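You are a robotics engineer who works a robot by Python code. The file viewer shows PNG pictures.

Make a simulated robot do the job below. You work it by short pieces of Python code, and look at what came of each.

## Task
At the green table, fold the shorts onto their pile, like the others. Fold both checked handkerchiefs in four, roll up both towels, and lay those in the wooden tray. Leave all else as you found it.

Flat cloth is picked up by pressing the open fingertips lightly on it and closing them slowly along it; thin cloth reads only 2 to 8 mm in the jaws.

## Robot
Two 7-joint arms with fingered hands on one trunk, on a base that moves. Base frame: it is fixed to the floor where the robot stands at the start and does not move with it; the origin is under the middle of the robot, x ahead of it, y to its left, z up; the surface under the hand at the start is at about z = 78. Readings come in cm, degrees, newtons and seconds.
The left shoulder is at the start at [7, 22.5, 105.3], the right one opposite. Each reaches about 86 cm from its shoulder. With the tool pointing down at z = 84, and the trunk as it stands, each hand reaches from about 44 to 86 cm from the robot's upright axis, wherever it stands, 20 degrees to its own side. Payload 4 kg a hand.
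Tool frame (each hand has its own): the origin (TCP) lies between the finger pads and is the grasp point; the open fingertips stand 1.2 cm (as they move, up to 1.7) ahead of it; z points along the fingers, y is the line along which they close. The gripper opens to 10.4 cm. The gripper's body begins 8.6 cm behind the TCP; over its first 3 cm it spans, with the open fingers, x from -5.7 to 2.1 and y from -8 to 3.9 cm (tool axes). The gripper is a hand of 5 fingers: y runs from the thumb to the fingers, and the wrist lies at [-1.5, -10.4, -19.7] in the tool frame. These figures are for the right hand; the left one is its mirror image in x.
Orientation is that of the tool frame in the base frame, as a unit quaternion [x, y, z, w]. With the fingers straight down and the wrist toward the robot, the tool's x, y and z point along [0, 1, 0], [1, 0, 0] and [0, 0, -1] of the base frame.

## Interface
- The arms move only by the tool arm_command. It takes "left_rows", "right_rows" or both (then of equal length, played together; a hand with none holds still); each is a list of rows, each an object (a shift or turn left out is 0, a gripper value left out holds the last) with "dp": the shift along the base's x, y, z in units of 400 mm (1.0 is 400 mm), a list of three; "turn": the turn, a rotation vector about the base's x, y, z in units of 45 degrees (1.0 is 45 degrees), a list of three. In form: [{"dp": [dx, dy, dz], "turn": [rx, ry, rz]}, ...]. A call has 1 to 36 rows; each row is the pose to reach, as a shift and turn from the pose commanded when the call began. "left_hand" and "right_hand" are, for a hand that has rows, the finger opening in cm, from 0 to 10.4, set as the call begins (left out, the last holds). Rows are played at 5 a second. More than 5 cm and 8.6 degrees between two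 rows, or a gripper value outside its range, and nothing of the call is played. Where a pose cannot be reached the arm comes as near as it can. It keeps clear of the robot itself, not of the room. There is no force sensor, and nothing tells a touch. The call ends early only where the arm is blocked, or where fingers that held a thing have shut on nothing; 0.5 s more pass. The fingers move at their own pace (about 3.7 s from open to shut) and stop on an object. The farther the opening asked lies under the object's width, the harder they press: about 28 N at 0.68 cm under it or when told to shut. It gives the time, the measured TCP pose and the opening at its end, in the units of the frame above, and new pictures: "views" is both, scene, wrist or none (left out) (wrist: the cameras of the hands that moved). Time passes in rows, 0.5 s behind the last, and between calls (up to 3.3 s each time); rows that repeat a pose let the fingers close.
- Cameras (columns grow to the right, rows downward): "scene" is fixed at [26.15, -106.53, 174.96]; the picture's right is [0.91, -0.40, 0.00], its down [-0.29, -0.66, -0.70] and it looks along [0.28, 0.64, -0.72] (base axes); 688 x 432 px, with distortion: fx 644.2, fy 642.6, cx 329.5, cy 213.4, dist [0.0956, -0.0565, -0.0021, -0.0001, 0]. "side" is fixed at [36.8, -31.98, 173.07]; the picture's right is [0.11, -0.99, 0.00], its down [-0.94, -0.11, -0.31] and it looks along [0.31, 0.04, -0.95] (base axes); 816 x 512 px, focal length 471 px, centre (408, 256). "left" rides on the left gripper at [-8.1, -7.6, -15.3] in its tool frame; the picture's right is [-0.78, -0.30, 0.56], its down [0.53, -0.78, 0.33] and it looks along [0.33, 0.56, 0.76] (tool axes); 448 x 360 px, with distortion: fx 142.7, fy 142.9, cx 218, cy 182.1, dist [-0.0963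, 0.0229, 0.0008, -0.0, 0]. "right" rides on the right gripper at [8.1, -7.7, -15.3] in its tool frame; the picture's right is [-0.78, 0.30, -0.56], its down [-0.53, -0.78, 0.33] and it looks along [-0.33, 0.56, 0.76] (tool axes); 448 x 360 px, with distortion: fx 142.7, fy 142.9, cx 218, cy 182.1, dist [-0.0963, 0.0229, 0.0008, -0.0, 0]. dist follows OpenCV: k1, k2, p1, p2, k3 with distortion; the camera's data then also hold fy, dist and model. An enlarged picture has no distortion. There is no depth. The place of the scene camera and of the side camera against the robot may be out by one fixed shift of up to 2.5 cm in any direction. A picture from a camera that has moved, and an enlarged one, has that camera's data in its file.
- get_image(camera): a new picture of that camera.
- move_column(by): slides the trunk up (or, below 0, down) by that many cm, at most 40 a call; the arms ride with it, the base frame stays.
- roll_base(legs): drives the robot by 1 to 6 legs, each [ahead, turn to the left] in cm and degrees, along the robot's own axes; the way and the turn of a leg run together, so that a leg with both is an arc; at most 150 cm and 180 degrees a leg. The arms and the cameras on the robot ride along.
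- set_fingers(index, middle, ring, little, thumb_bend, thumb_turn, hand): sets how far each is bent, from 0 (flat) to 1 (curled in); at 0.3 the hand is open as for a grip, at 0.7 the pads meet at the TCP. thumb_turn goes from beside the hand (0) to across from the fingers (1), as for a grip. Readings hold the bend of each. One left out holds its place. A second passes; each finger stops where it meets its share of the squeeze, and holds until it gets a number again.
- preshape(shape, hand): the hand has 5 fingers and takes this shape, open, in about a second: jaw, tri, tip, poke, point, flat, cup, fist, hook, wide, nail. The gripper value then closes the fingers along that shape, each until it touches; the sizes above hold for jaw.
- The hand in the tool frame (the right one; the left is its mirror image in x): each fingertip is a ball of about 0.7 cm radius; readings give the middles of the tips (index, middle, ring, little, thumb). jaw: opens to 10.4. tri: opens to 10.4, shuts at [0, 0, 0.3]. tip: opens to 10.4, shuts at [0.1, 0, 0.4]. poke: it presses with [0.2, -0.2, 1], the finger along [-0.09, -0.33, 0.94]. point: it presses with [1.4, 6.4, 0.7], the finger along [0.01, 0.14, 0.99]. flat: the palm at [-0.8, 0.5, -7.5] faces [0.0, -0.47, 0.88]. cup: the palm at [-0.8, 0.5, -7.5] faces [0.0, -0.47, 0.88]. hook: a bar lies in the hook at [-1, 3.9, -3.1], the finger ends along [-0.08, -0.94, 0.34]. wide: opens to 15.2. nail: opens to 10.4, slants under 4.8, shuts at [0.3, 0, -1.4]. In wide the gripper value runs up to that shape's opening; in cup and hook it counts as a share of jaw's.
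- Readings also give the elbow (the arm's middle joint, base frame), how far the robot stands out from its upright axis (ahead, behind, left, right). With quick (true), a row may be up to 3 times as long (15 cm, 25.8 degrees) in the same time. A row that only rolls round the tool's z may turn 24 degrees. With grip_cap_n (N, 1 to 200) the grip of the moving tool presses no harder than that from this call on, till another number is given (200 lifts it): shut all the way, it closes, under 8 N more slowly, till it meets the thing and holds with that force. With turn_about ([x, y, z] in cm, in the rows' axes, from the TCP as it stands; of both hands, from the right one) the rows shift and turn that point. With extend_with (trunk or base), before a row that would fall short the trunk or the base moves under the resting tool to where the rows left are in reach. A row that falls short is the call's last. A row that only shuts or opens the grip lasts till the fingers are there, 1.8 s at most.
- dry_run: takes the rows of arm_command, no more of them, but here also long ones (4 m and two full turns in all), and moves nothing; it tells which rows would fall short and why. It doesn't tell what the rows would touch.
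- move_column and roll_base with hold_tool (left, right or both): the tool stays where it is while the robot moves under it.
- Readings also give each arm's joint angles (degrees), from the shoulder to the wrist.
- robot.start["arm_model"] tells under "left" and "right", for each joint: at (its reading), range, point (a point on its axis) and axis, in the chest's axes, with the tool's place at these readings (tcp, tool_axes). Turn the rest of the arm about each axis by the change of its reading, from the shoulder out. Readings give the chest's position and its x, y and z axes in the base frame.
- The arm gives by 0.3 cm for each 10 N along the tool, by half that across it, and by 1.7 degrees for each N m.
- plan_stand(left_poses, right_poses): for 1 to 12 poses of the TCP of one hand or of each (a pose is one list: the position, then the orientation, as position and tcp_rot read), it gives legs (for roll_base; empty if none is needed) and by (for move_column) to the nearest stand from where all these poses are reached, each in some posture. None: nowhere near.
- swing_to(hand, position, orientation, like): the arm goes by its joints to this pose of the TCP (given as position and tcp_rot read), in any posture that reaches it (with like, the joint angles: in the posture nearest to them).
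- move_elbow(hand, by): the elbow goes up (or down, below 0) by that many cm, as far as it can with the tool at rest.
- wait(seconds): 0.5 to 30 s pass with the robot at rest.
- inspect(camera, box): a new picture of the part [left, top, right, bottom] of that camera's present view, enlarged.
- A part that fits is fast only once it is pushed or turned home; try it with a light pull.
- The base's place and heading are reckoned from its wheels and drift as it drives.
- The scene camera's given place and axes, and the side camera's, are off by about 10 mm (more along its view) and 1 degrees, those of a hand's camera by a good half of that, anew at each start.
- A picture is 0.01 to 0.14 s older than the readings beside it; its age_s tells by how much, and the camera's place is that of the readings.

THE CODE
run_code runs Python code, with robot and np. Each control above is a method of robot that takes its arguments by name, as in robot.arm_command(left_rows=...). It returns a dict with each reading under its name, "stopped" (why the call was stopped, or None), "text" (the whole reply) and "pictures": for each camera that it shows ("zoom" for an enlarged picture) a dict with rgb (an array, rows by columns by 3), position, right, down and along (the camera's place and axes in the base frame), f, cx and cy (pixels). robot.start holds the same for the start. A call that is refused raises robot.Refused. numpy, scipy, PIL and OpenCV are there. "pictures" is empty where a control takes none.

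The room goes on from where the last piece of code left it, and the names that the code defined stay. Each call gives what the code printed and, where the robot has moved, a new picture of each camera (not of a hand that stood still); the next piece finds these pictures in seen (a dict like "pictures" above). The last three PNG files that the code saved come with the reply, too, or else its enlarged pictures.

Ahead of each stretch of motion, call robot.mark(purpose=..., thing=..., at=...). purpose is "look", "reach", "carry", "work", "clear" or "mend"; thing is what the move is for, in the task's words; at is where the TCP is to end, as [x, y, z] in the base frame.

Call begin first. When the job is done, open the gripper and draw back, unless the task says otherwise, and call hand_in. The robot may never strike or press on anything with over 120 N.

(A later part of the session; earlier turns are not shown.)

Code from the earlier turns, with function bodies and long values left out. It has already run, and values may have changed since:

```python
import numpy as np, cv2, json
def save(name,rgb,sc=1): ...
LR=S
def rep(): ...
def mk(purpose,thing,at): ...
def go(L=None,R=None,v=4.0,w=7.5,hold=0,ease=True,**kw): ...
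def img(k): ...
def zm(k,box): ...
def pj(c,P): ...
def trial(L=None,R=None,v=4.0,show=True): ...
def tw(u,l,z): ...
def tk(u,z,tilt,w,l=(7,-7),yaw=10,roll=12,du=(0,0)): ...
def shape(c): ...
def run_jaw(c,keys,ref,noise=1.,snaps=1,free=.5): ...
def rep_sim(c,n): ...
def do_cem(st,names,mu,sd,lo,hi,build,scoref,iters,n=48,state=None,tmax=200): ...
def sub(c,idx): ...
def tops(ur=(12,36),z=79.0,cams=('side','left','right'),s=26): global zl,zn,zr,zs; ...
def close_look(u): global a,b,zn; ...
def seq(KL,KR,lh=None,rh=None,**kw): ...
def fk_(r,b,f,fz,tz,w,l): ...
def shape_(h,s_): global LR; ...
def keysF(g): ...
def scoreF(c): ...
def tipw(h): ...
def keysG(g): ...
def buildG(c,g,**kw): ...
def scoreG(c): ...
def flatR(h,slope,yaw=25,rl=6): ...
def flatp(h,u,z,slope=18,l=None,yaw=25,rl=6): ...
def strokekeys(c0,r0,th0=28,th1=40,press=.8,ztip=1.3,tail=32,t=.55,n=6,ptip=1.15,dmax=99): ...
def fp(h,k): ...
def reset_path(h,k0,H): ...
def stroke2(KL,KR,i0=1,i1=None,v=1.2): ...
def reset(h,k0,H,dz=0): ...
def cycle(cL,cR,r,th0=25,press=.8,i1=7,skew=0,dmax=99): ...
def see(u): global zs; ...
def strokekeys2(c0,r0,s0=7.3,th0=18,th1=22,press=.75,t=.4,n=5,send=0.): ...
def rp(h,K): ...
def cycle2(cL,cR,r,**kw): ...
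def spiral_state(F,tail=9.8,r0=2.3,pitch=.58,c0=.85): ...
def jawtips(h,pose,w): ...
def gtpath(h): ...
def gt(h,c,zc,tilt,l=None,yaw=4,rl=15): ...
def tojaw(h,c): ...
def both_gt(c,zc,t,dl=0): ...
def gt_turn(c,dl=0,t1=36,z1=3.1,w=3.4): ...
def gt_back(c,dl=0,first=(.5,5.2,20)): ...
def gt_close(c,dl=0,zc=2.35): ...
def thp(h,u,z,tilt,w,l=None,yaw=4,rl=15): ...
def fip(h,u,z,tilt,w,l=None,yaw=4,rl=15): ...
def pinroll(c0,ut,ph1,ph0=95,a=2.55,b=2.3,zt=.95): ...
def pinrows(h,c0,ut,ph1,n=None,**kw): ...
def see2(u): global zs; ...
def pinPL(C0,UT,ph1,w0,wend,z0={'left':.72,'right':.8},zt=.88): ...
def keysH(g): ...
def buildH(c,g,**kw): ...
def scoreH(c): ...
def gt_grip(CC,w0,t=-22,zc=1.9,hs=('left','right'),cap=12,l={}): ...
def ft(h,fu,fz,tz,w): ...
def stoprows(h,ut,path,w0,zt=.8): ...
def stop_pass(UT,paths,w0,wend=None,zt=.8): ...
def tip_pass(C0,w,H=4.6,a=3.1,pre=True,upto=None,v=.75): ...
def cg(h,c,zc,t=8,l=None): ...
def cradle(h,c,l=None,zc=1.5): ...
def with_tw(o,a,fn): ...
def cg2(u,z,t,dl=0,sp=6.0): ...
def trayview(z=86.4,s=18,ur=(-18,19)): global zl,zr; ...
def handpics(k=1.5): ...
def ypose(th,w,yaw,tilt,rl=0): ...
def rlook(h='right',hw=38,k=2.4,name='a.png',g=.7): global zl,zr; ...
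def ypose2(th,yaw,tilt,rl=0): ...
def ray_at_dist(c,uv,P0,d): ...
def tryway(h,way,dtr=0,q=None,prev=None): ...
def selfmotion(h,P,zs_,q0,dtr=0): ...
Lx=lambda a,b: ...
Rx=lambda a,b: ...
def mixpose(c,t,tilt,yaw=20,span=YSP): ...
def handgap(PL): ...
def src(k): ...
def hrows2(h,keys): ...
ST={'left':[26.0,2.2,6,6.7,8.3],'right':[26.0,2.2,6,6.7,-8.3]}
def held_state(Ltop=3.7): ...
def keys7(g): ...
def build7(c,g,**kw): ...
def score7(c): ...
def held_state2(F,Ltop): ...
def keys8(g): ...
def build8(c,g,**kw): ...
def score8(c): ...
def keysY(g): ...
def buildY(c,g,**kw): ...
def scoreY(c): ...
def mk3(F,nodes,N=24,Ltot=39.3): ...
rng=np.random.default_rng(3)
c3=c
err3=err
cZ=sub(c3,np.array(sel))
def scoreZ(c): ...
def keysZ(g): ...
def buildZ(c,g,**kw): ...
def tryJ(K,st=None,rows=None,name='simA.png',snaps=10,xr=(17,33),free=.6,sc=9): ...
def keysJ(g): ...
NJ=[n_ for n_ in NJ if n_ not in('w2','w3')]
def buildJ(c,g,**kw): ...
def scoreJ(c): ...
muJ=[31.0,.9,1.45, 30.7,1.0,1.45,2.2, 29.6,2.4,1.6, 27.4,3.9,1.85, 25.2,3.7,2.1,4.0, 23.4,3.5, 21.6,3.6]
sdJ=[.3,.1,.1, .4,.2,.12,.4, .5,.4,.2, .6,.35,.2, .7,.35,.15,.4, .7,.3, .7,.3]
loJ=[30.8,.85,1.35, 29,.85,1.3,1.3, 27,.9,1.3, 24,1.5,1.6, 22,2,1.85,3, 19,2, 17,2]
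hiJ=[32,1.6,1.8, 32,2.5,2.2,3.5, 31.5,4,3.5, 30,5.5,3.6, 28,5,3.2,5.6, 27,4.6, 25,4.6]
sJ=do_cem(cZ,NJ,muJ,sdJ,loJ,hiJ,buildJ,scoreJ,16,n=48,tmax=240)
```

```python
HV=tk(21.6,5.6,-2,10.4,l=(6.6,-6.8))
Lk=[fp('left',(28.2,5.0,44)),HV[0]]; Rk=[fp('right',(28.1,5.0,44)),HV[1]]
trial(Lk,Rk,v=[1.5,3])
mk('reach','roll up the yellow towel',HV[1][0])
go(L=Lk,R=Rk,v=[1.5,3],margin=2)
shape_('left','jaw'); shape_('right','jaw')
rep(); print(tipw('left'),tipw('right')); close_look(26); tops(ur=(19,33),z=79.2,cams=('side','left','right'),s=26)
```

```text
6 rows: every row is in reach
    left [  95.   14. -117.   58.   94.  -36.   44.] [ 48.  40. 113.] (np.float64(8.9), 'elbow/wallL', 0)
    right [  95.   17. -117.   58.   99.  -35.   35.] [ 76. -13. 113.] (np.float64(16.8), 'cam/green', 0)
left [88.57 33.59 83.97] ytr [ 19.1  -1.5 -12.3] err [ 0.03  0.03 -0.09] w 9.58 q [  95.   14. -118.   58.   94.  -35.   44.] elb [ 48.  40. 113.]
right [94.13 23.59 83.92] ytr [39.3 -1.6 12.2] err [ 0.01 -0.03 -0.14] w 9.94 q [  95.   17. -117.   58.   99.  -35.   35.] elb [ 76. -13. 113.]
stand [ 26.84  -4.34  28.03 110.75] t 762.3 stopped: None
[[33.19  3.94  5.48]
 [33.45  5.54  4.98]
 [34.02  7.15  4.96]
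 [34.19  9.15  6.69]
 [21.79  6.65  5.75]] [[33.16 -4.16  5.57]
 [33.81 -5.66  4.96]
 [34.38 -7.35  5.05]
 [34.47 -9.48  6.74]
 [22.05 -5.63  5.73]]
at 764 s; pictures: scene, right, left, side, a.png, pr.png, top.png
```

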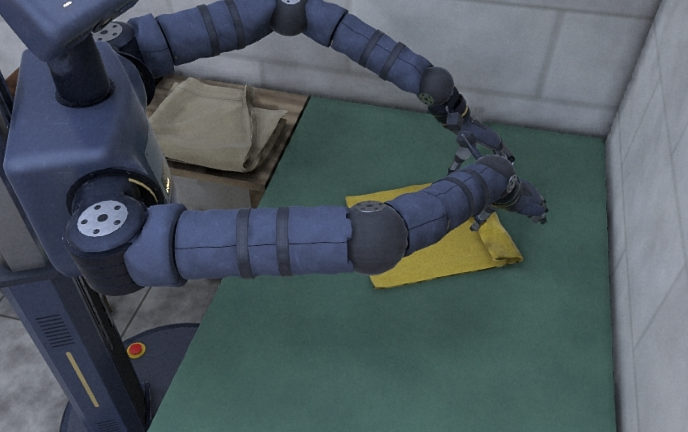

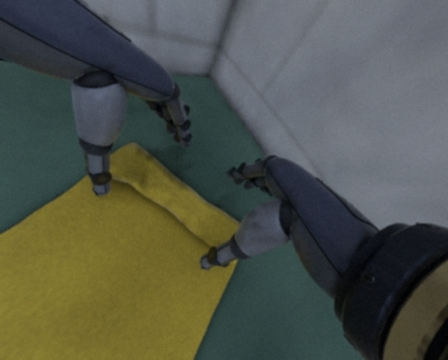

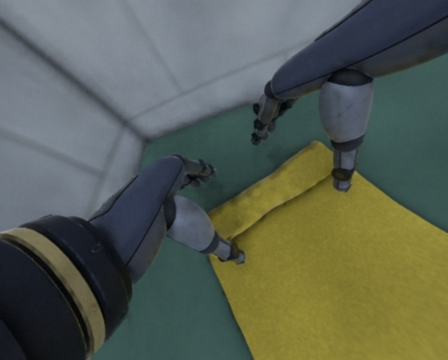

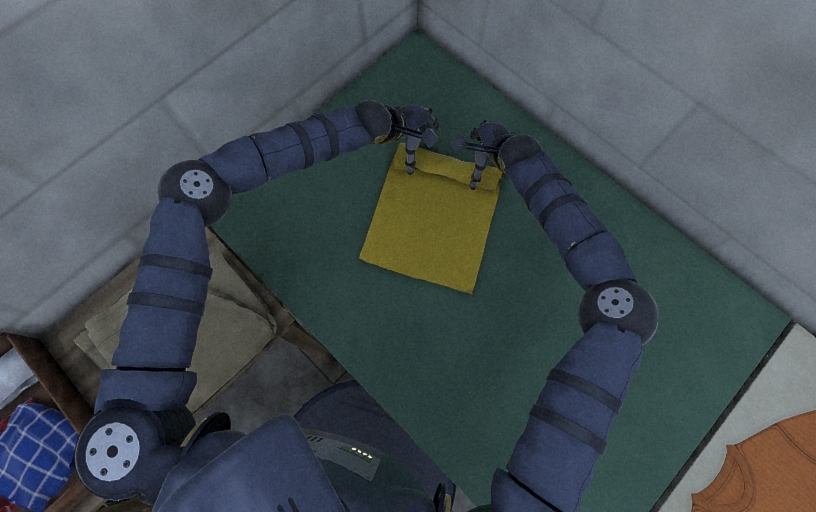

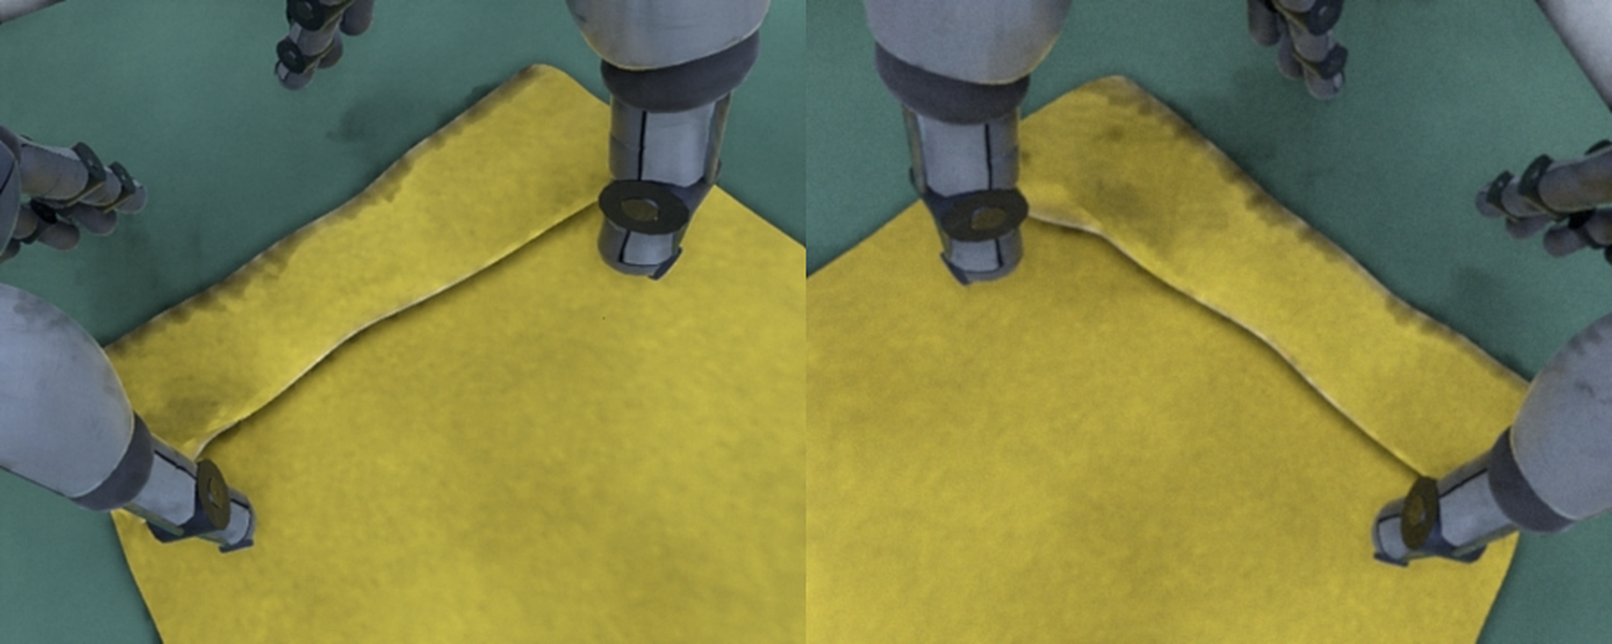

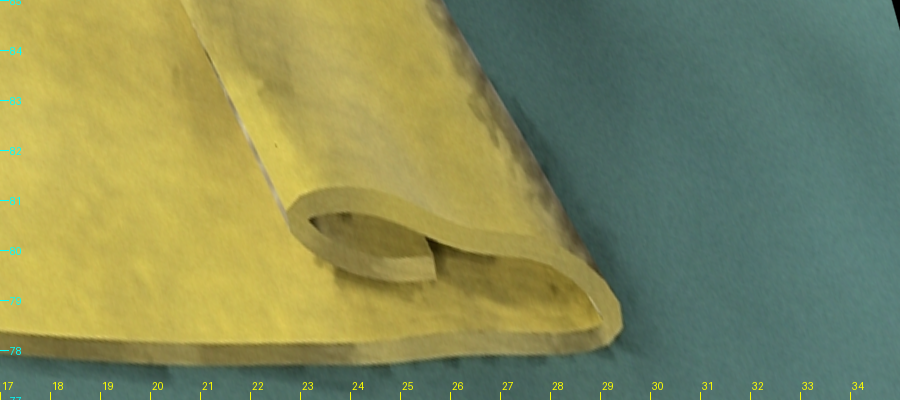

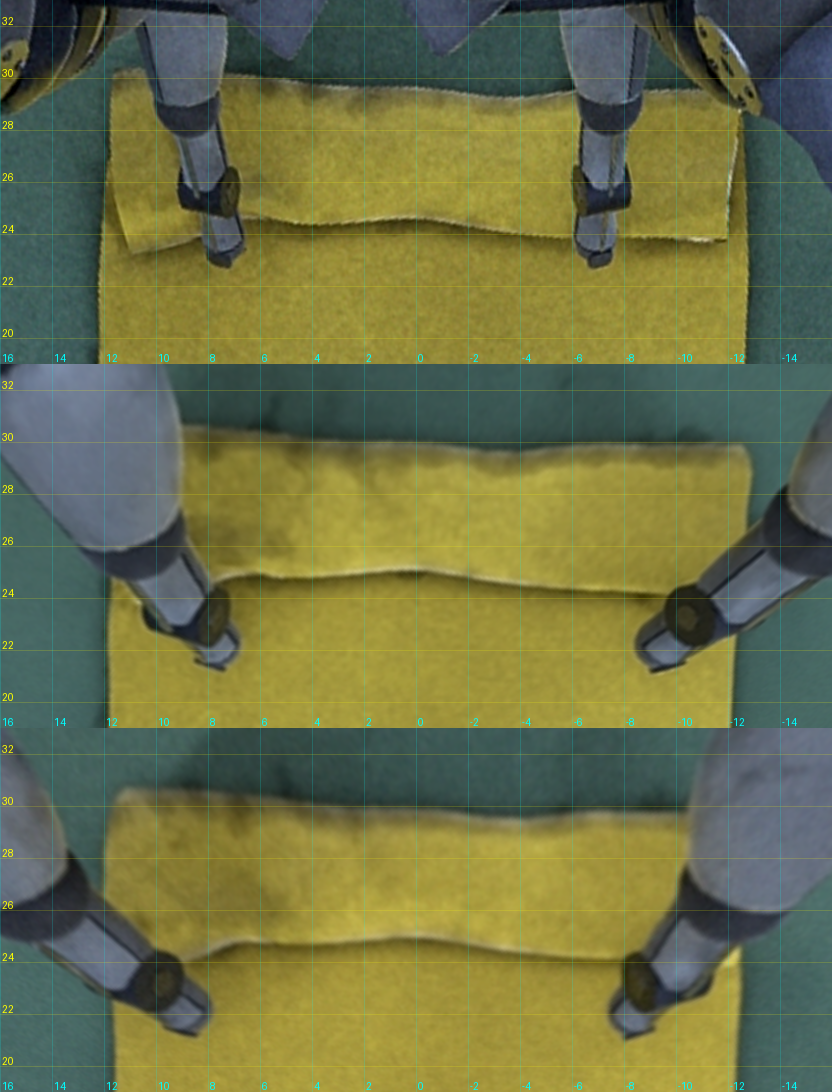

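```python
def zat(cam,P,hw,hh,g=1.5,n=2):
    uv=pj(img(cam),P); bx=[int(uv[0]-hw),int(uv[1]-hh),int(uv[0]+hw),int(uv[1]+hh)]
    a=np.mean([zm(cam,bx)['rgb'].astype(float) for _ in range(n)],0); return np.clip((a-35)*g,0,255).astype(np.uint8)
P=tw(25.5,10,79.3)
save('a.png',np.hstack([zat('left',P,34,27,1.9),zat('right',P,30,24,1.9)]),1.8); save('b.png',zat('side',P,35,24,2.2),1.4)
print(tipw('right'))
```

```text
[[33.16 -4.16  5.57]
 [33.81 -5.66  4.96]
 [34.38 -7.35  5.05]
 [34.47 -9.48  6.74]
 [22.05 -5.63  5.73]]
at 767 s; pictures: a.png, b.png
```

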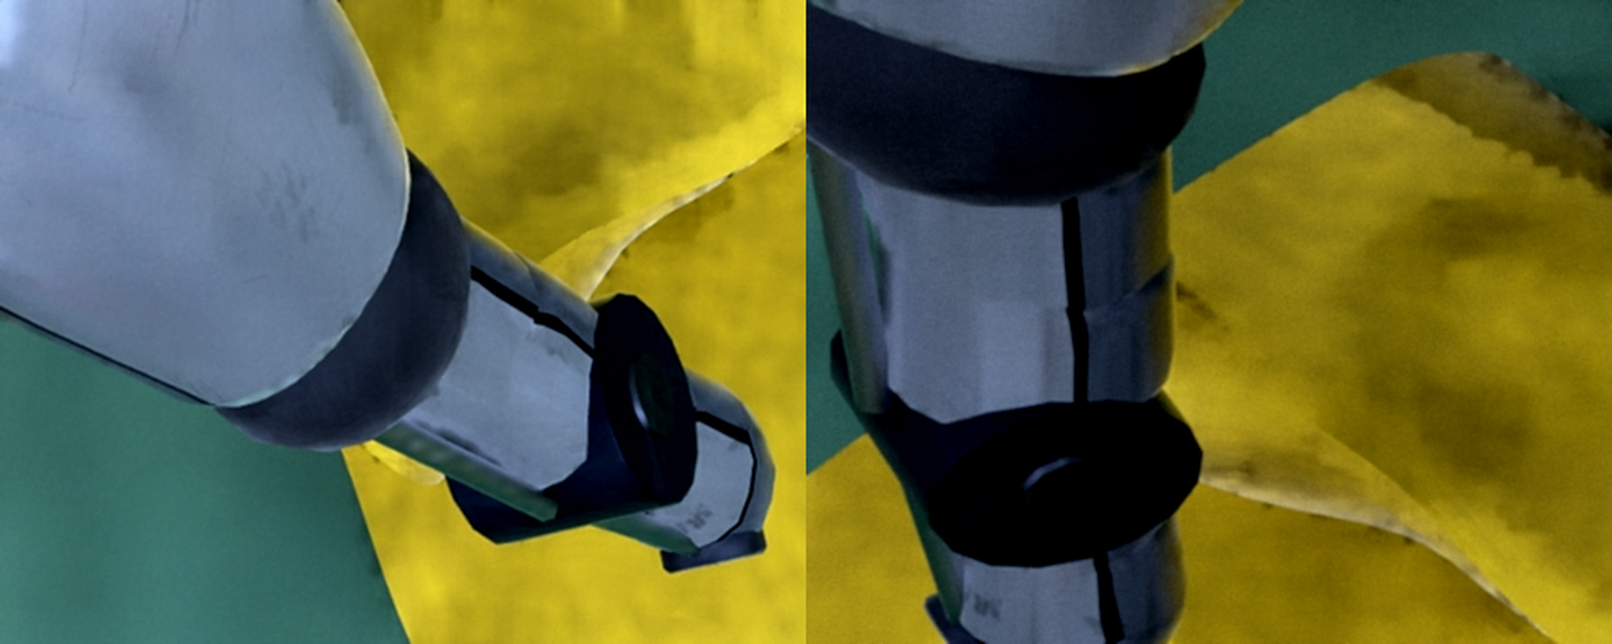

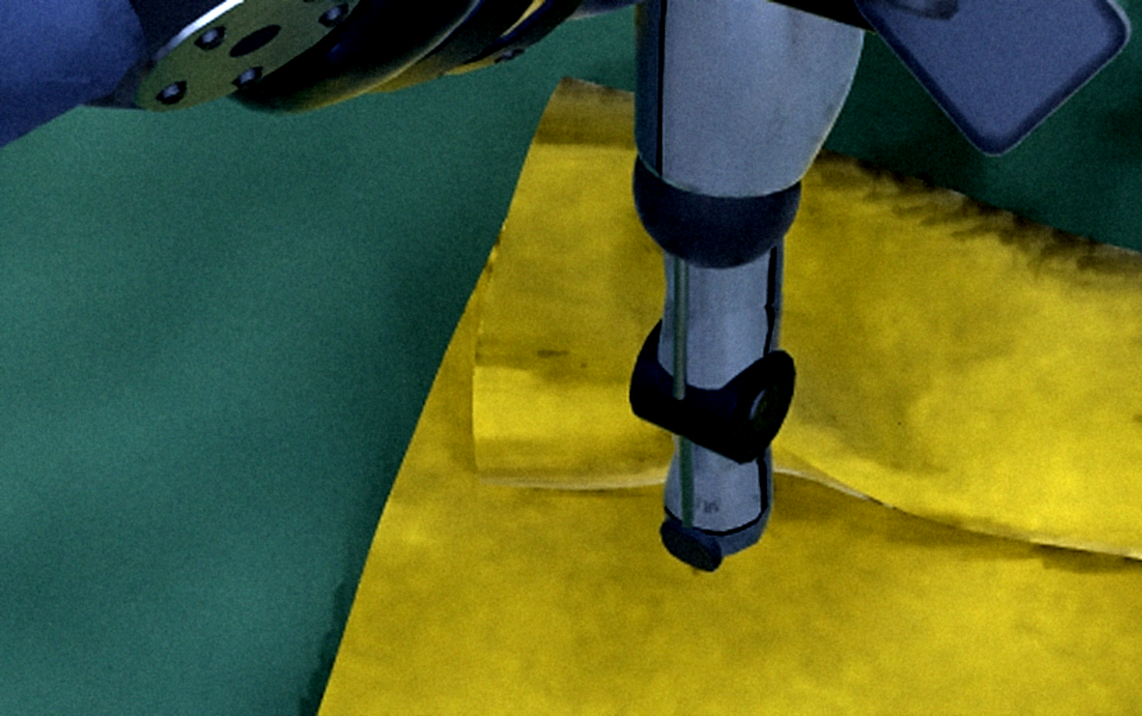

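```python
k=np.argsort(err3); sel=[k[i] for i in (0,1,3,4,5,6,9,11,13,20)]
cZ2=sub(c3,np.array(sel)); cZ2.capold=None; cZ2.x00=cZ2.x[:,0].real.copy()
loJ2=list(loJ); loJ2[NJ.index('w1')]=1.8; loJ2[NJ.index('t1')]=1.33
mu2=sJ['mu'].copy(); mu2[NJ.index('w1')]=1.85; mu2[NJ.index('f1')]=30.9
def scoreJ2(c):
    tn,neg,a,b,h,s0=shape(c)
    return scoreJ(c)+.12*np.minimum(h,3.3)-.3
sJ2=do_cem(cZ2,NJ,mu2,np.array(sdJ)*.8,loJ2,hiJ,buildJ,scoreJ2,16,n=44,tmax=240)
c=tryJ(keysJ(dict(zip(NJ,sJ2['mu']))),st=cZ2,snaps=11,xr=(18,33),sc=8)
```

```text
cand 0.79 best 1.03 elite 0.90 all 0.61 | cand 0.93 best 1.01 elite 0.92 all 0.64 | cand 0.92 best 0.99 elite 0.88 all 0.63 | cand 0.85 best 1.04 elite 0.96 all 0.76 | cand 0.85 best 1.04 elite 0.95 all 0.80 | cand 0.83 best 1.03 elite 0.92 all 0.76 | cand 1.02 best 1.12 elite 0.98 all 0.81 | cand 0.86 best 1.08 elite 0.99 all 0.80 | cand 0.88 best 1.06 elite 0.98 all 0.83 | cand 0.85 best 1.01 elite 0.97 all 0.84 | cand 0.85 best 1.05 elite 0.99 all 0.83 | cand 0.91 best 1.01 elite 0.96 all 0.83 | cand 0.86 best 1.09 elite 0.96 all 0.81 | cand 0.80 best 1.02 elite 0.99 all 0.84 | cand 0.98 best 1.04 elite 1.00 all 0.86 | cand 0.87 best 1.09 elite 0.98 all 0.85 | 
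{'f0': 31.44, 'z0': 0.95, 't0': 1.38, 'f1': 31.11, 'z1': 0.92, 't1': 1.36, 'w1': 1.85, 'f2': 30.25, 'z2': 2.69, 't2': 1.9, 'f3': 27.59, 'z3': 3.07, 't3': 1.67, 'f4': 25.96, 'z4': 2.44, 't4': 2.08, 'w4': 3.44, 'f5': 24.71, 'z5': 3.11, 'f6': 22.35, 'z6': 3.7}
[[543.5 529.4 546.9 454.2 526.6 532.9 531.4 536.1 360.4 527. ]
 [  1.1   1.4   1.    1.3   1.    1.    1.4   1.    8.7   1.1]
 [ 22.6  22.4  22.5  23.3  24.5  22.6  22.6  22.7  24.3  23.9]
 [ 26.8  27.6  26.7  28.3  29.6  27.9  27.9  28.   30.1  28.5]
 [  2.8   2.5   2.8   3.2   1.7   2.3   2.4   2.3   1.9   2.5]]
[[543.3 529.3 544.4 375.4 526.4 532.9 531.4 536.1 360.4 527. ]
 [ 22.6  22.4  22.5  24.5  24.5  22.6  22.6  22.7  24.3  23.9]
 [ 26.8  27.6  26.8  29.3  29.6  27.9  27.9  27.9  30.1  28.5]
 [  2.8   2.5   2.8   3.1   1.8   2.3   2.4   2.3   1.9   2.5]] [-0.1 -0.  -0.  -0.  -0.  -0.  -0.  -0.  -0.  -0. ]
at 767 s; pictures: simA.png
```

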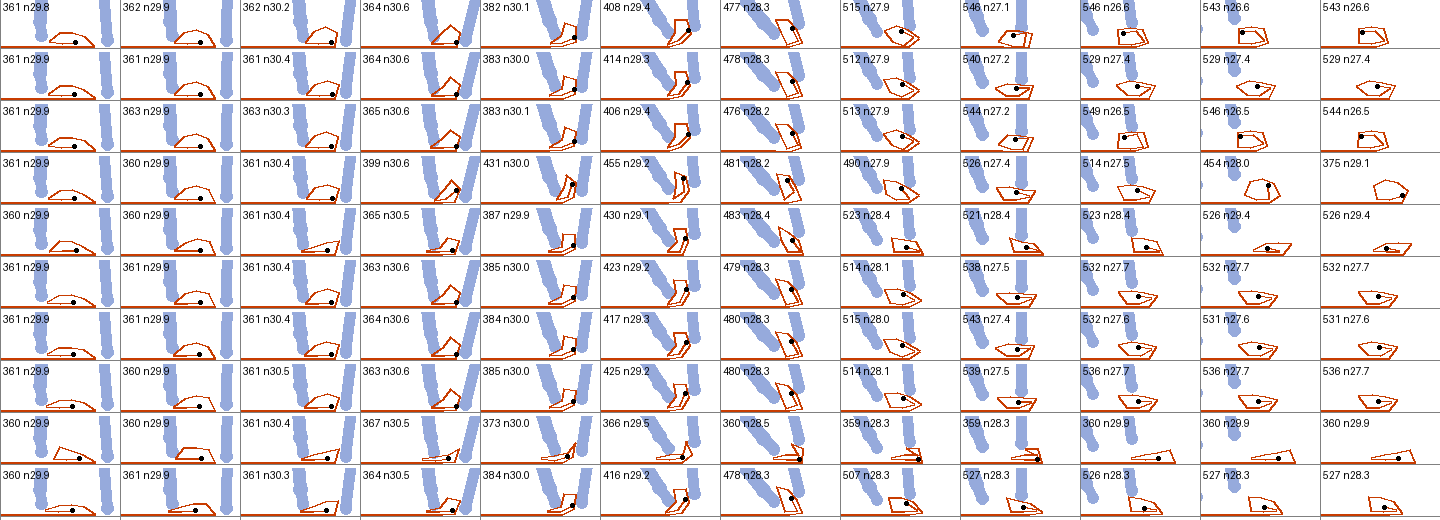

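```python
ST['left']=[21.6,5.6,-2,10.4,6.6]; ST['right']=[21.6,5.6,-2,10.4,-6.8]
RF={'left':.35,'right':-.1}; LL={'left':7.3,'right':-6.8}; HS=('left','right')
mk('work','roll up the yellow towel',tk(26.3,1.35,-2,3.3)[1][0])
seq(*[[fk_(4,RF[h],31.9,2.9,3.0,8.1,LL[h]),fk_(7,RF[h],31.3,1.2,1.42,7.2,LL[h])] for h in HS],lh=7.2,rh=7.2)
print(tipw('left'),tipw('right'))
seq(*[[fk_(7,RF[h],31.0,1.15,1.35,3.3,LL[h]),fk_(8,RF[h],31.0,1.15,1.35,3.3,LL[h])] for h in HS],lh=3.3,rh=3.3)
print(tipw('left'),tipw('right'),LR['left_gripper_width'],LR['right_gripper_width'])
close_look(28); tops(ur=(21,35),z=79.6,cams=('side','left','right'),s=22)
```

```text
left step 0.7 cm 0.4 deg [  92.   15. -120.   58.   91.  -31.   47.] [ 48.  40. 111.] (np.float64(13.9), 'elbow/wallL', 3)
right step 0.7 cm 0.4 deg [  92.   17. -120.   59.   95.  -30.   39.] [ 76. -13. 111.] (np.float64(15.7), 'cam/green', 6)
[[31.4   5.26  1.3 ]
 [31.69  6.89  0.95]
 [32.14  8.53  0.89]
 [32.58 10.22  1.9 ]
 [23.    7.33  1.44]] [[31.04 -4.8   1.38]
 [31.32 -6.33  1.01]
 [31.65 -8.01  1.02]
 [32.2  -9.67  1.93]
 [22.54 -6.72  1.39]]
left step 0.6 cm 0.1 deg [  89.   13. -116.   50.   95.  -33.   37.] [ 49.  39. 109.] (np.float64(14.4), 'elbow/wallL', 0)
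right step 0.6 cm 0.1 deg [  89.   15. -115.   51.   99.  -33.   30.] [ 75. -12. 109.] (np.float64(15.7), 'cam/green', 0)
[[30.35  6.01  1.38]
 [30.75  7.68  1.07]
 [30.61  9.44  1.09]
 [31.25 11.05  1.88]
 [27.67  7.07  1.52]] [[ 29.81  -5.61   1.37]
 [ 30.17  -7.28   1.01]
 [ 30.13  -9.     0.9 ]
 [ 30.64 -10.7    1.82]
 [ 27.29  -6.59   1.44]] 1.73 1.76
at 771 s; pictures: scene, right, left, side, a.png, pr.png, top.png
```

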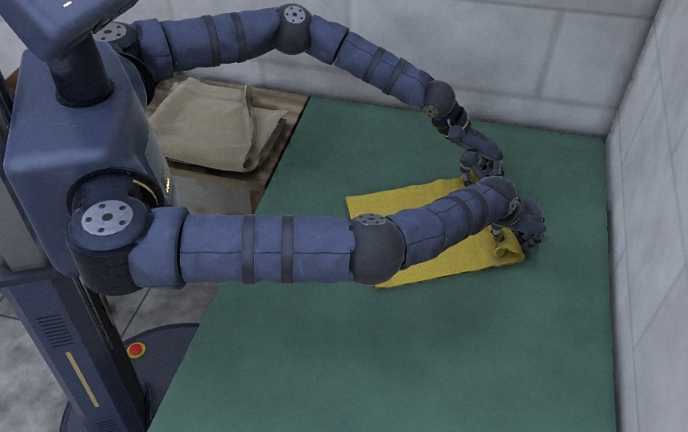

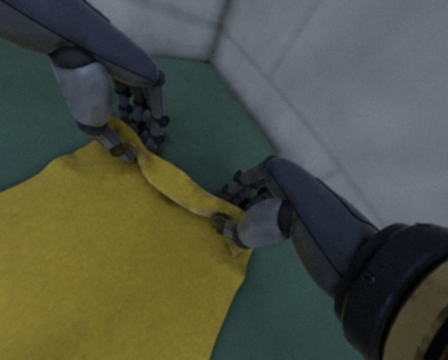

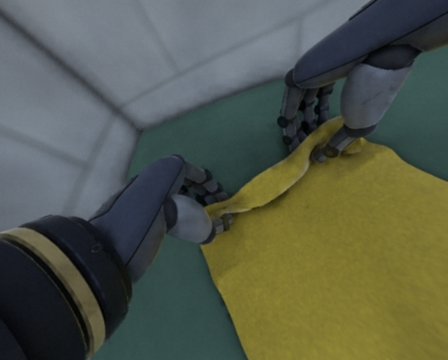

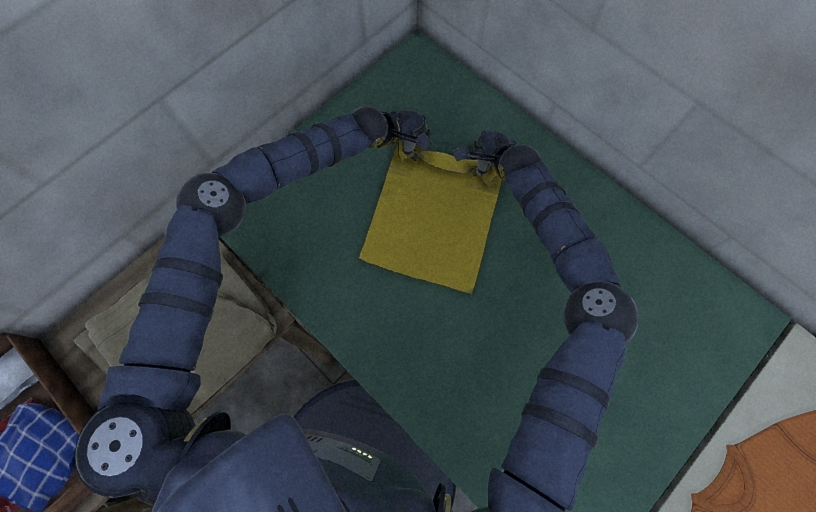

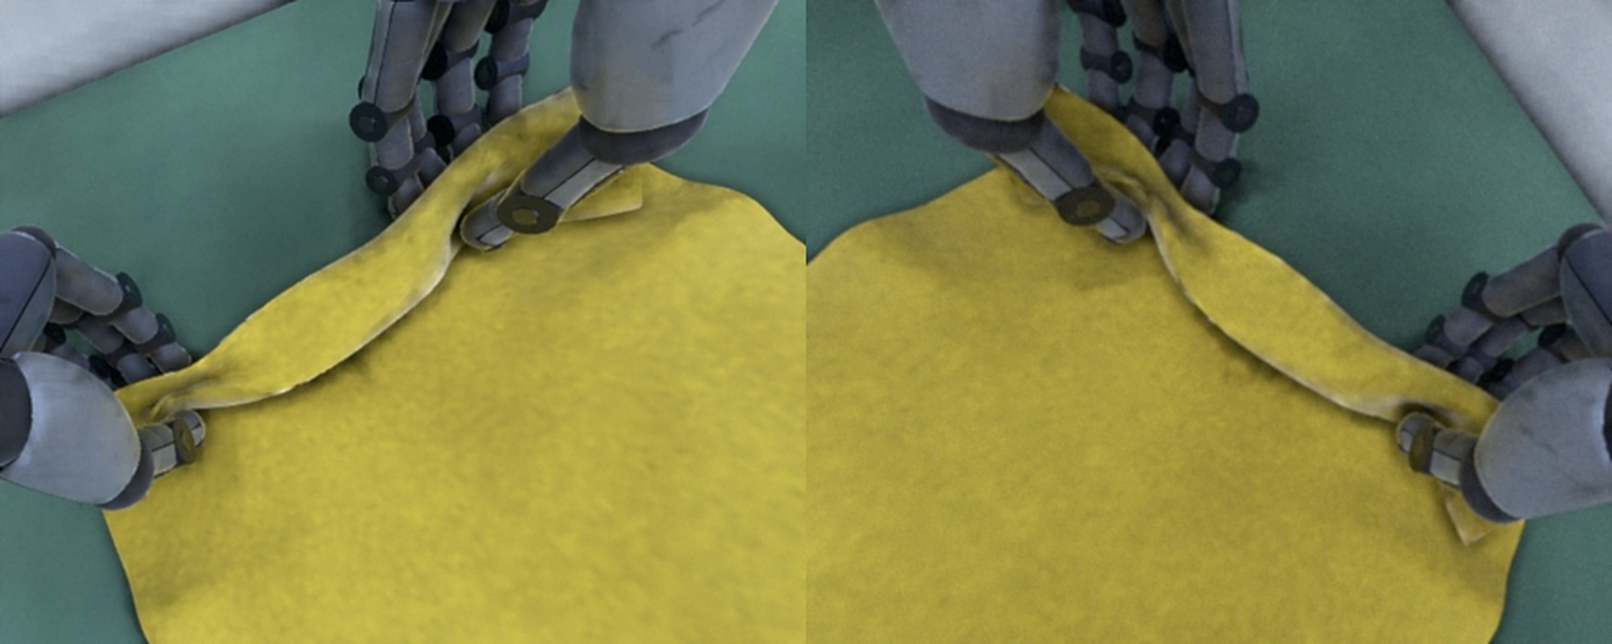

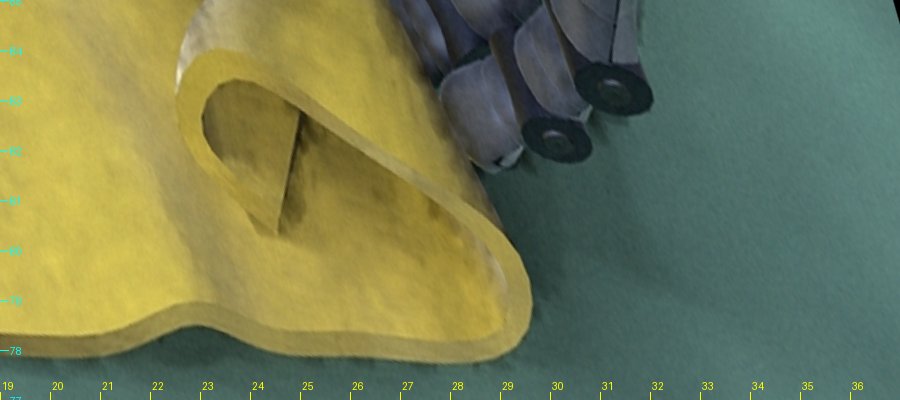

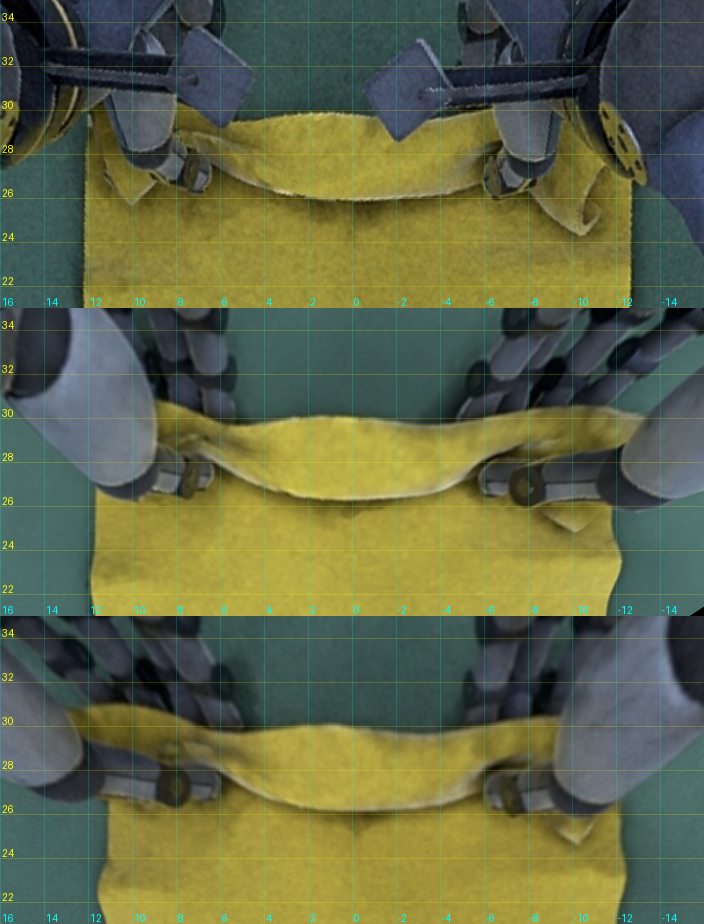

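```python
for h in HS: ST[h][0]+=.775; ST[h][3]=1.75
print(ST)
sel=[np.argsort(err3)[i] for i in (0,1,2,3,4,5,6,8,9,11)]
cP=sub(c3,np.array(sel)); cP.capold=None; cP.x00=cP.x[:,0].real.copy()
run_jaw(cP,[(0,31.5,2.2,2.7,7.2),(.25,31.5,1.0,1.42,7.2),(1.2,31.15,1.0,1.45,3.3),(1.6,30.35,1.0,1.48,1.55)],0,noise=0,free=0); cP.log=[]
NK=['f2','z2','t2','f3','z3','t3','f4','z4','t4','w4','f5','z5','f6','z6']
def keysK(g):
    return [(0,30.35,1.0,1.48,1.55),(.5,g['f2'],g['z2'],g['t2'],1.55),(1.0,g['f3'],g['z3'],g['t3'],1.55),(1.7,g['f4'],g['z4'],g['t4'],g['w4']),(2.1,g['f5'],g['z5'],2.15,g['w4']),(2.5,g['f6'],g['z6'],2.25,g['w4'])]
def buildK(c,g,**kw):
    g=dict(g)
    if kw.pop('jit',True):
        du=rng.uniform(-.35,.35,c.nb); dz=rng.uniform(-.2,.2,c.nb)
        for k in '3456': g['f'+k]=g['f'+k]+du; g['z'+k]=g['z'+k]+dz
    run_jaw(c,keysK(g),0,noise=0,free=0,**kw)
def scoreK(c):
    tn,neg,a,b,h,s0=shape(c)
    return scoreJ(c)+.25*np.minimum(h,3.3)-.7
sK=do_cem(cP,NK,[29.9,2.6,1.9,27.6,3.3,1.75,25.6,3.0,2.1,4.1,23.8,3.3,22.2,3.6],[.5,.4,.2,.6,.35,.2,.7,.35,.15,.3,.7,.3,.7,.3],[27,.9,1.3,24,1.5,1.6,22,2,1.9,3.9,19,2,17,2],[31.5,4,3.5,30,5.5,3.6,28,5,3.2,5.6,27,4.6,25,4.6],buildK,scoreK,16,n=44,tmax=150)
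c=rep_sim(cP,1); buildK(c,dict(zip(NK,sK['mu'])),jit=False,snaps=10); print(np.round(shape(c),1)[[0,2,3,4]]); c.run(.6,None,1); c.draw('simA.png',xr=(18,33),h=6.5,sc=9)
```

```text
{'left': [np.float64(27.32916847668728), 1.35, np.float64(-2.388015463268779), 1.75, 7.3], 'right': [np.float64(26.879168476687276), 1.35, np.float64(-2.388015463268779), 1.75, -6.8]}
cand 0.90 best 1.09 elite 0.98 all 0.78 | cand 0.89 best 1.10 elite 0.99 all 0.84 | cand 0.94 best 1.10 elite 1.04 all 0.83 | cand 1.12 best 1.12 elite 1.03 all 0.86 | cand 1.11 best 1.11 elite 1.08 all 0.93 | cand 1.08 best 1.13 elite 1.11 all 0.95 | cand 1.09 best 1.12 elite 1.10 all 0.96 | cand 1.12 best 1.14 elite 1.13 all 1.01 | cand 1.13 best 1.18 elite 1.14 all 0.98 | cand 1.13 best 1.18 elite 1.15 all 1.04 | cand 1.07 best 1.18 elite 1.14 all 1.03 | cand 1.13 best 1.19 elite 1.15 all 1.03 | cand 1.14 best 1.18 elite 1.16 all 1.07 | cand 1.17 best 1.18 elite 1.17 all 1.09 | cand 1.16 best 1.18 elite 1.17 all 1.09 | cand 1.16 best 1.19 elite 1.18 all 1.06 | 
{'f2': 30.87, 'z2': 2.24, 't2': 2.07, 'f3': 28.0, 'z3': 3.91, 't3': 1.63, 'f4': 25.91, 'z4': 3.32, 't4': 1.99, 'w4': 4.24, 'f5': 25.04, 'z5': 3.39, 'f6': 22.06, 'z6': 3.91}
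[[523.5 535.1 533.2 533.4 549.  474.7 548.6 534.4 545.1 554. ]
 [ 23.4  22.9  23.   23.2  22.9  24.6  22.9  22.8  23.   22.9]
 [ 27.5  27.1  27.1  27.3  27.1  28.9  27.1  26.9  27.2  27.2]
 [  3.1   2.9   3.1   3.1   2.8   2.8   2.8   2.9   2.9   2.7]]
at 771 s; pictures: simA.png
```

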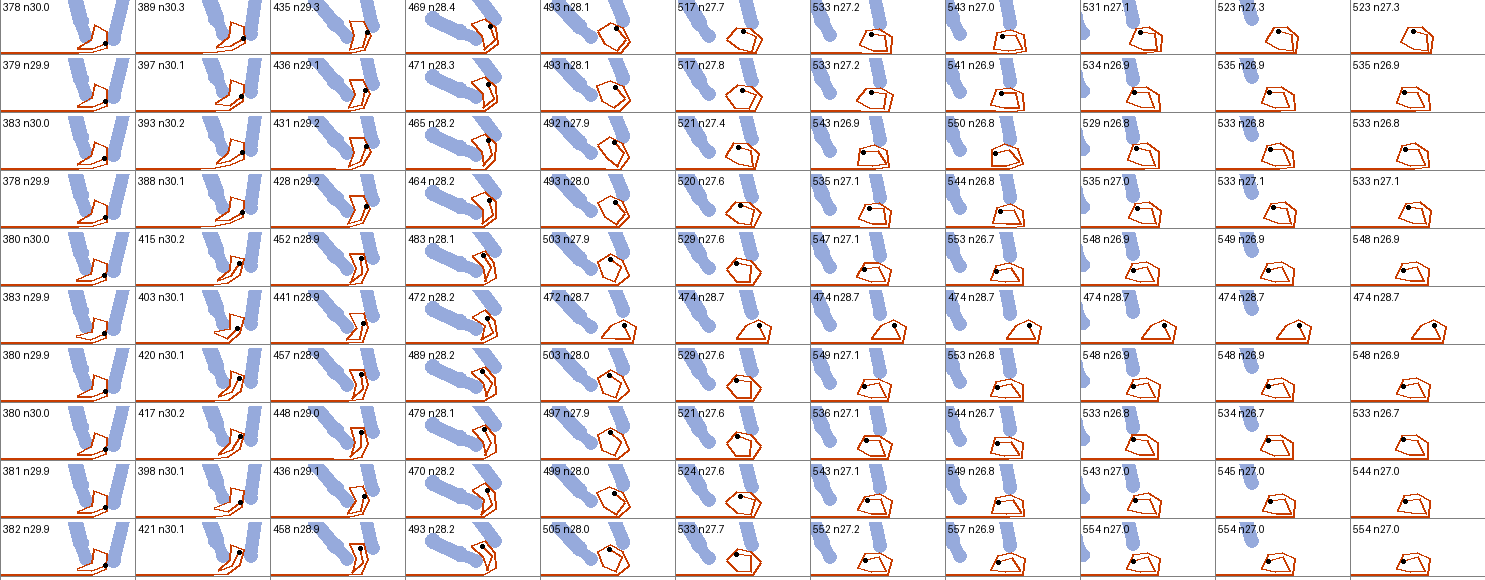

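```python
RF={'left':.3,'right':-.1}
mk('work','roll up the yellow towel',tk(25.6,1.55,44,1.75)[1][0])
seq(*[[fk_(3,RF[h],30.55,2.35,1.95,1.75,LL[h]),fk_(7,RF[h],29.4,3.35,1.78,1.75,LL[h]+sg*.05),fk_(10,RF[h],28.0,3.8,1.55,1.75,LL[h]+sg*.1)] for h,sg in (('left',1),('right',-1))])
print(tipw('left'),tipw('right'),LR['left_gripper_width'],LR['right_gripper_width'])
close_look(27); tops(ur=(20,34),z=80,cams=('side','left','right'),s=22)
```

```text
left step 0.5 cm 5.4 deg [  70.   27. -103.   82.  -25.  -50.  127.] [ 41.  44. 100.] (np.float64(4.1), 'wrist/green', 9)
right step 0.5 cm 5.4 deg [ 64.  32. -93.  83. -30. -43. 121.] [ 74. -22.  98.] (np.float64(4.1), 'wrist/green', 9)
[[28.07  6.88  3.89]
 [28.51  8.56  3.59]
 [28.19 10.31  3.08]
 [27.7  11.97  3.61]
 [26.01  7.47  1.66]] [[ 27.74  -6.52   3.98]
 [ 27.95  -8.14   3.5 ]
 [ 27.76  -9.85   2.91]
 [ 27.29 -11.59   3.62]
 [ 25.53  -7.08   1.7 ]] 1.69 1.76
at 774 s; pictures: scene, right, left, side, a.png, pr.png, top.png
```

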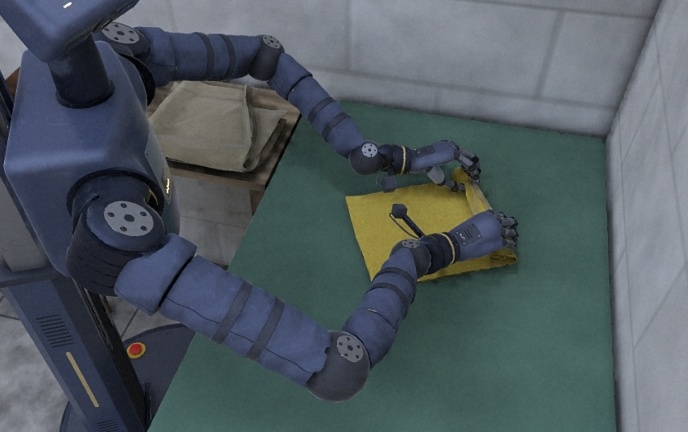

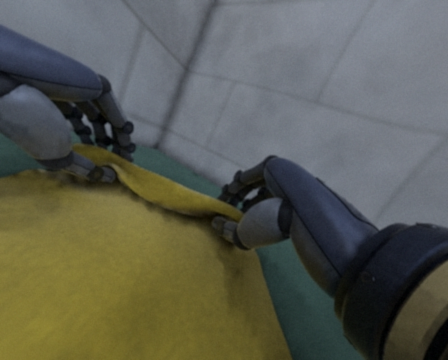

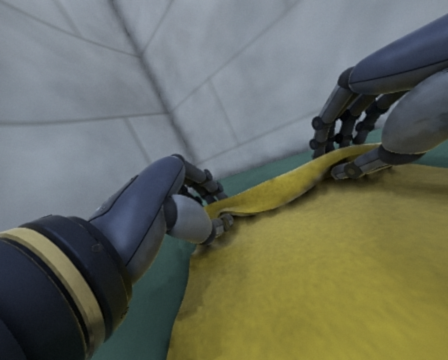

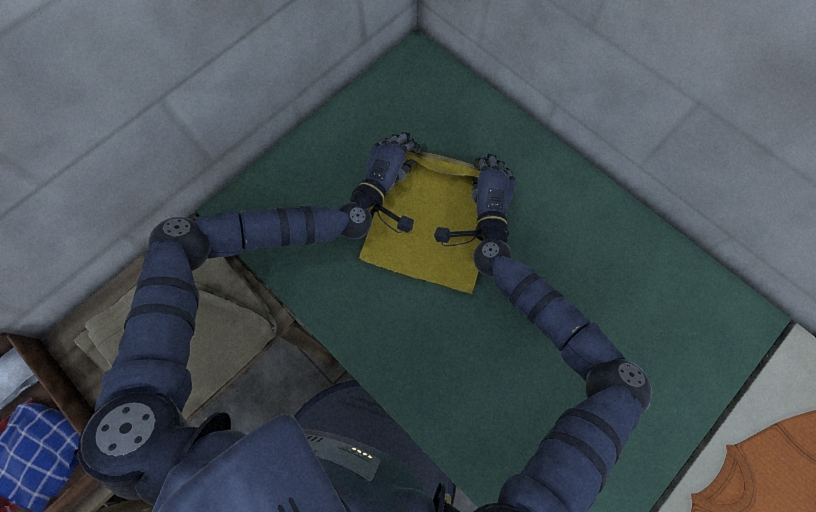

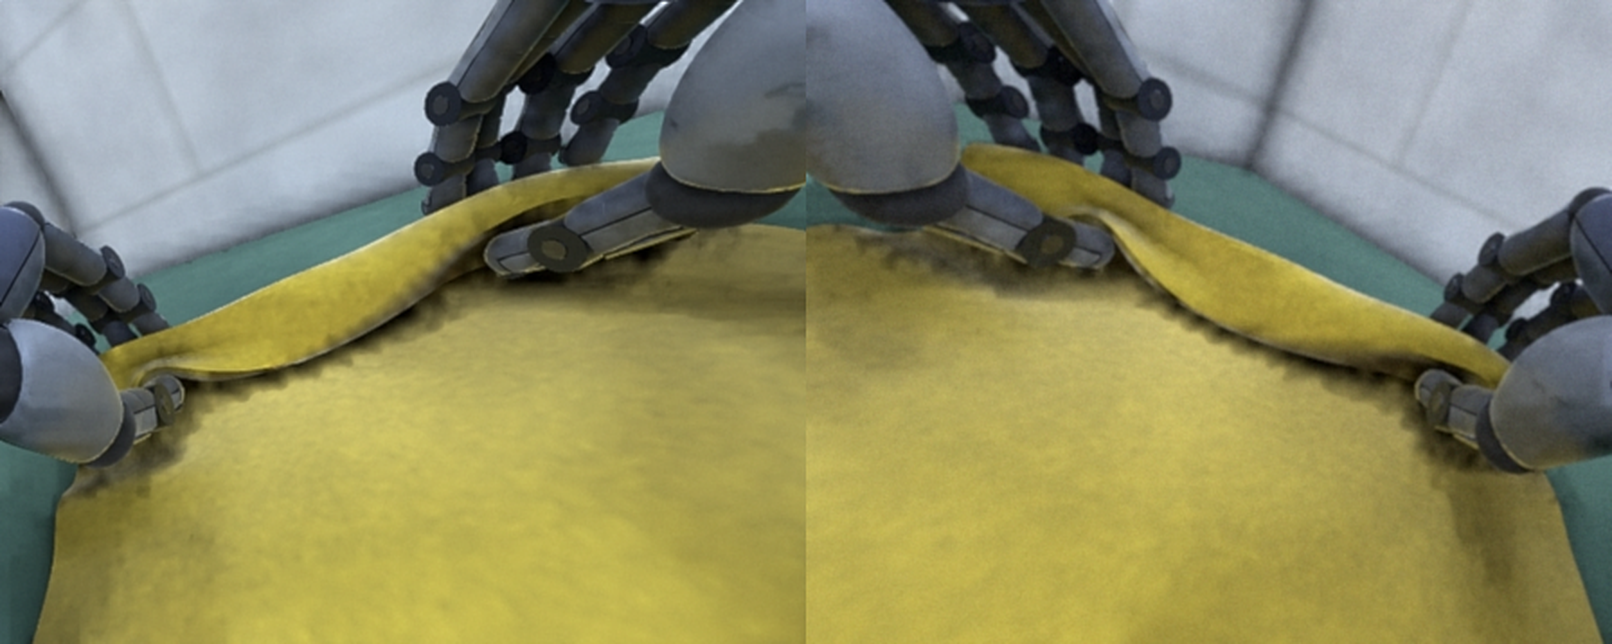

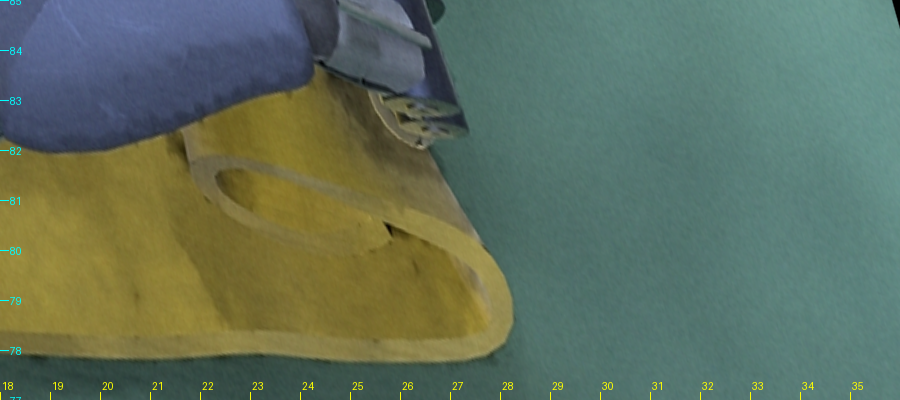

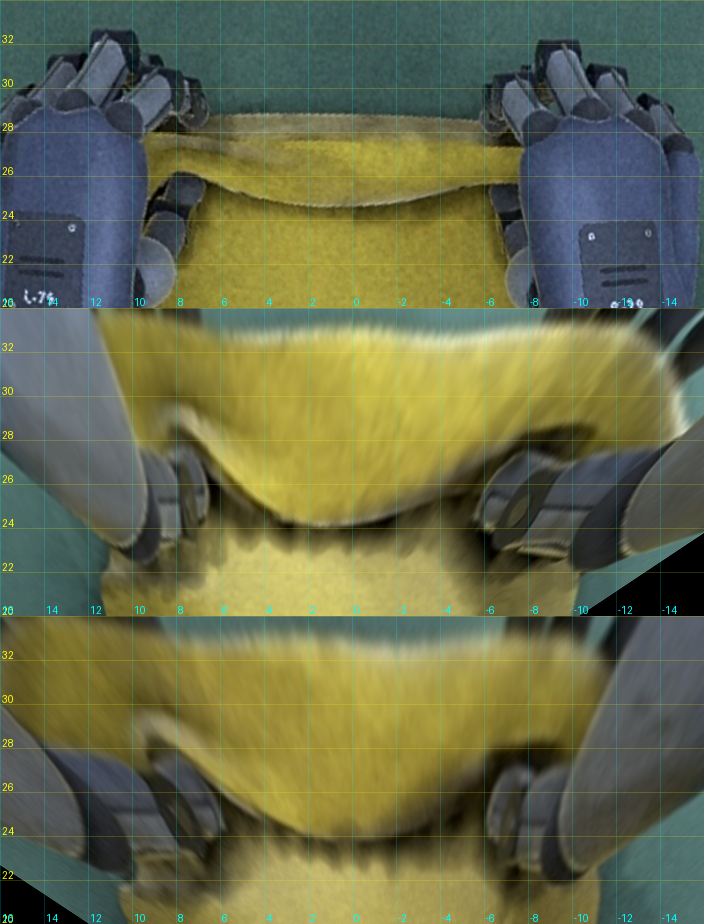

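```python
LL={'left':7.3,'right':-6.9}
mk('work','roll up the yellow towel',tk(20.2,2.4,9,4.3)[1][0])
seq(*[[fk_(3,RF[h],27.0,3.75,2.05,3.0,LL[h]),fk_(6,RF[h],25.9,3.45,2.4,4.3,LL[h]),fk_(7,RF[h],25.6,3.45,2.45,4.3,LL[h])] for h in HS],lh=4.4,rh=4.4)
print(tipw('left'),tipw('right'),LR['left_gripper_width'],LR['right_gripper_width'])
close_look(26); tops(ur=(19,33),z=80,cams=('side','left','right'),s=22)
```

```text
left step 0.7 cm 7.2 deg [  90.   27. -112.   84.   42.  -37.   86.] [ 43.  45. 110.] (np.float64(6.9), 'wrist/green', 0)
right step 0.7 cm 7.2 deg [  89.   31. -111.   85.   45.  -34.   80.] [ 77. -21. 109.] (np.float64(6.8), 'wrist/green', 0)
[[25.84  5.91  3.6 ]
 [26.04  7.65  3.21]
 [26.47  9.32  3.21]
 [26.69 11.03  4.22]
 [20.11  7.33  2.48]] [[ 25.39  -5.62   3.51]
 [ 25.76  -7.25   3.18]
 [ 26.03  -8.93   3.09]
 [ 26.14 -10.53   4.13]
 [ 19.8   -7.02   2.33]] 4.32 4.28
at 776 s; pictures: scene, right, left, side, a.png, pr.png, top.png
```

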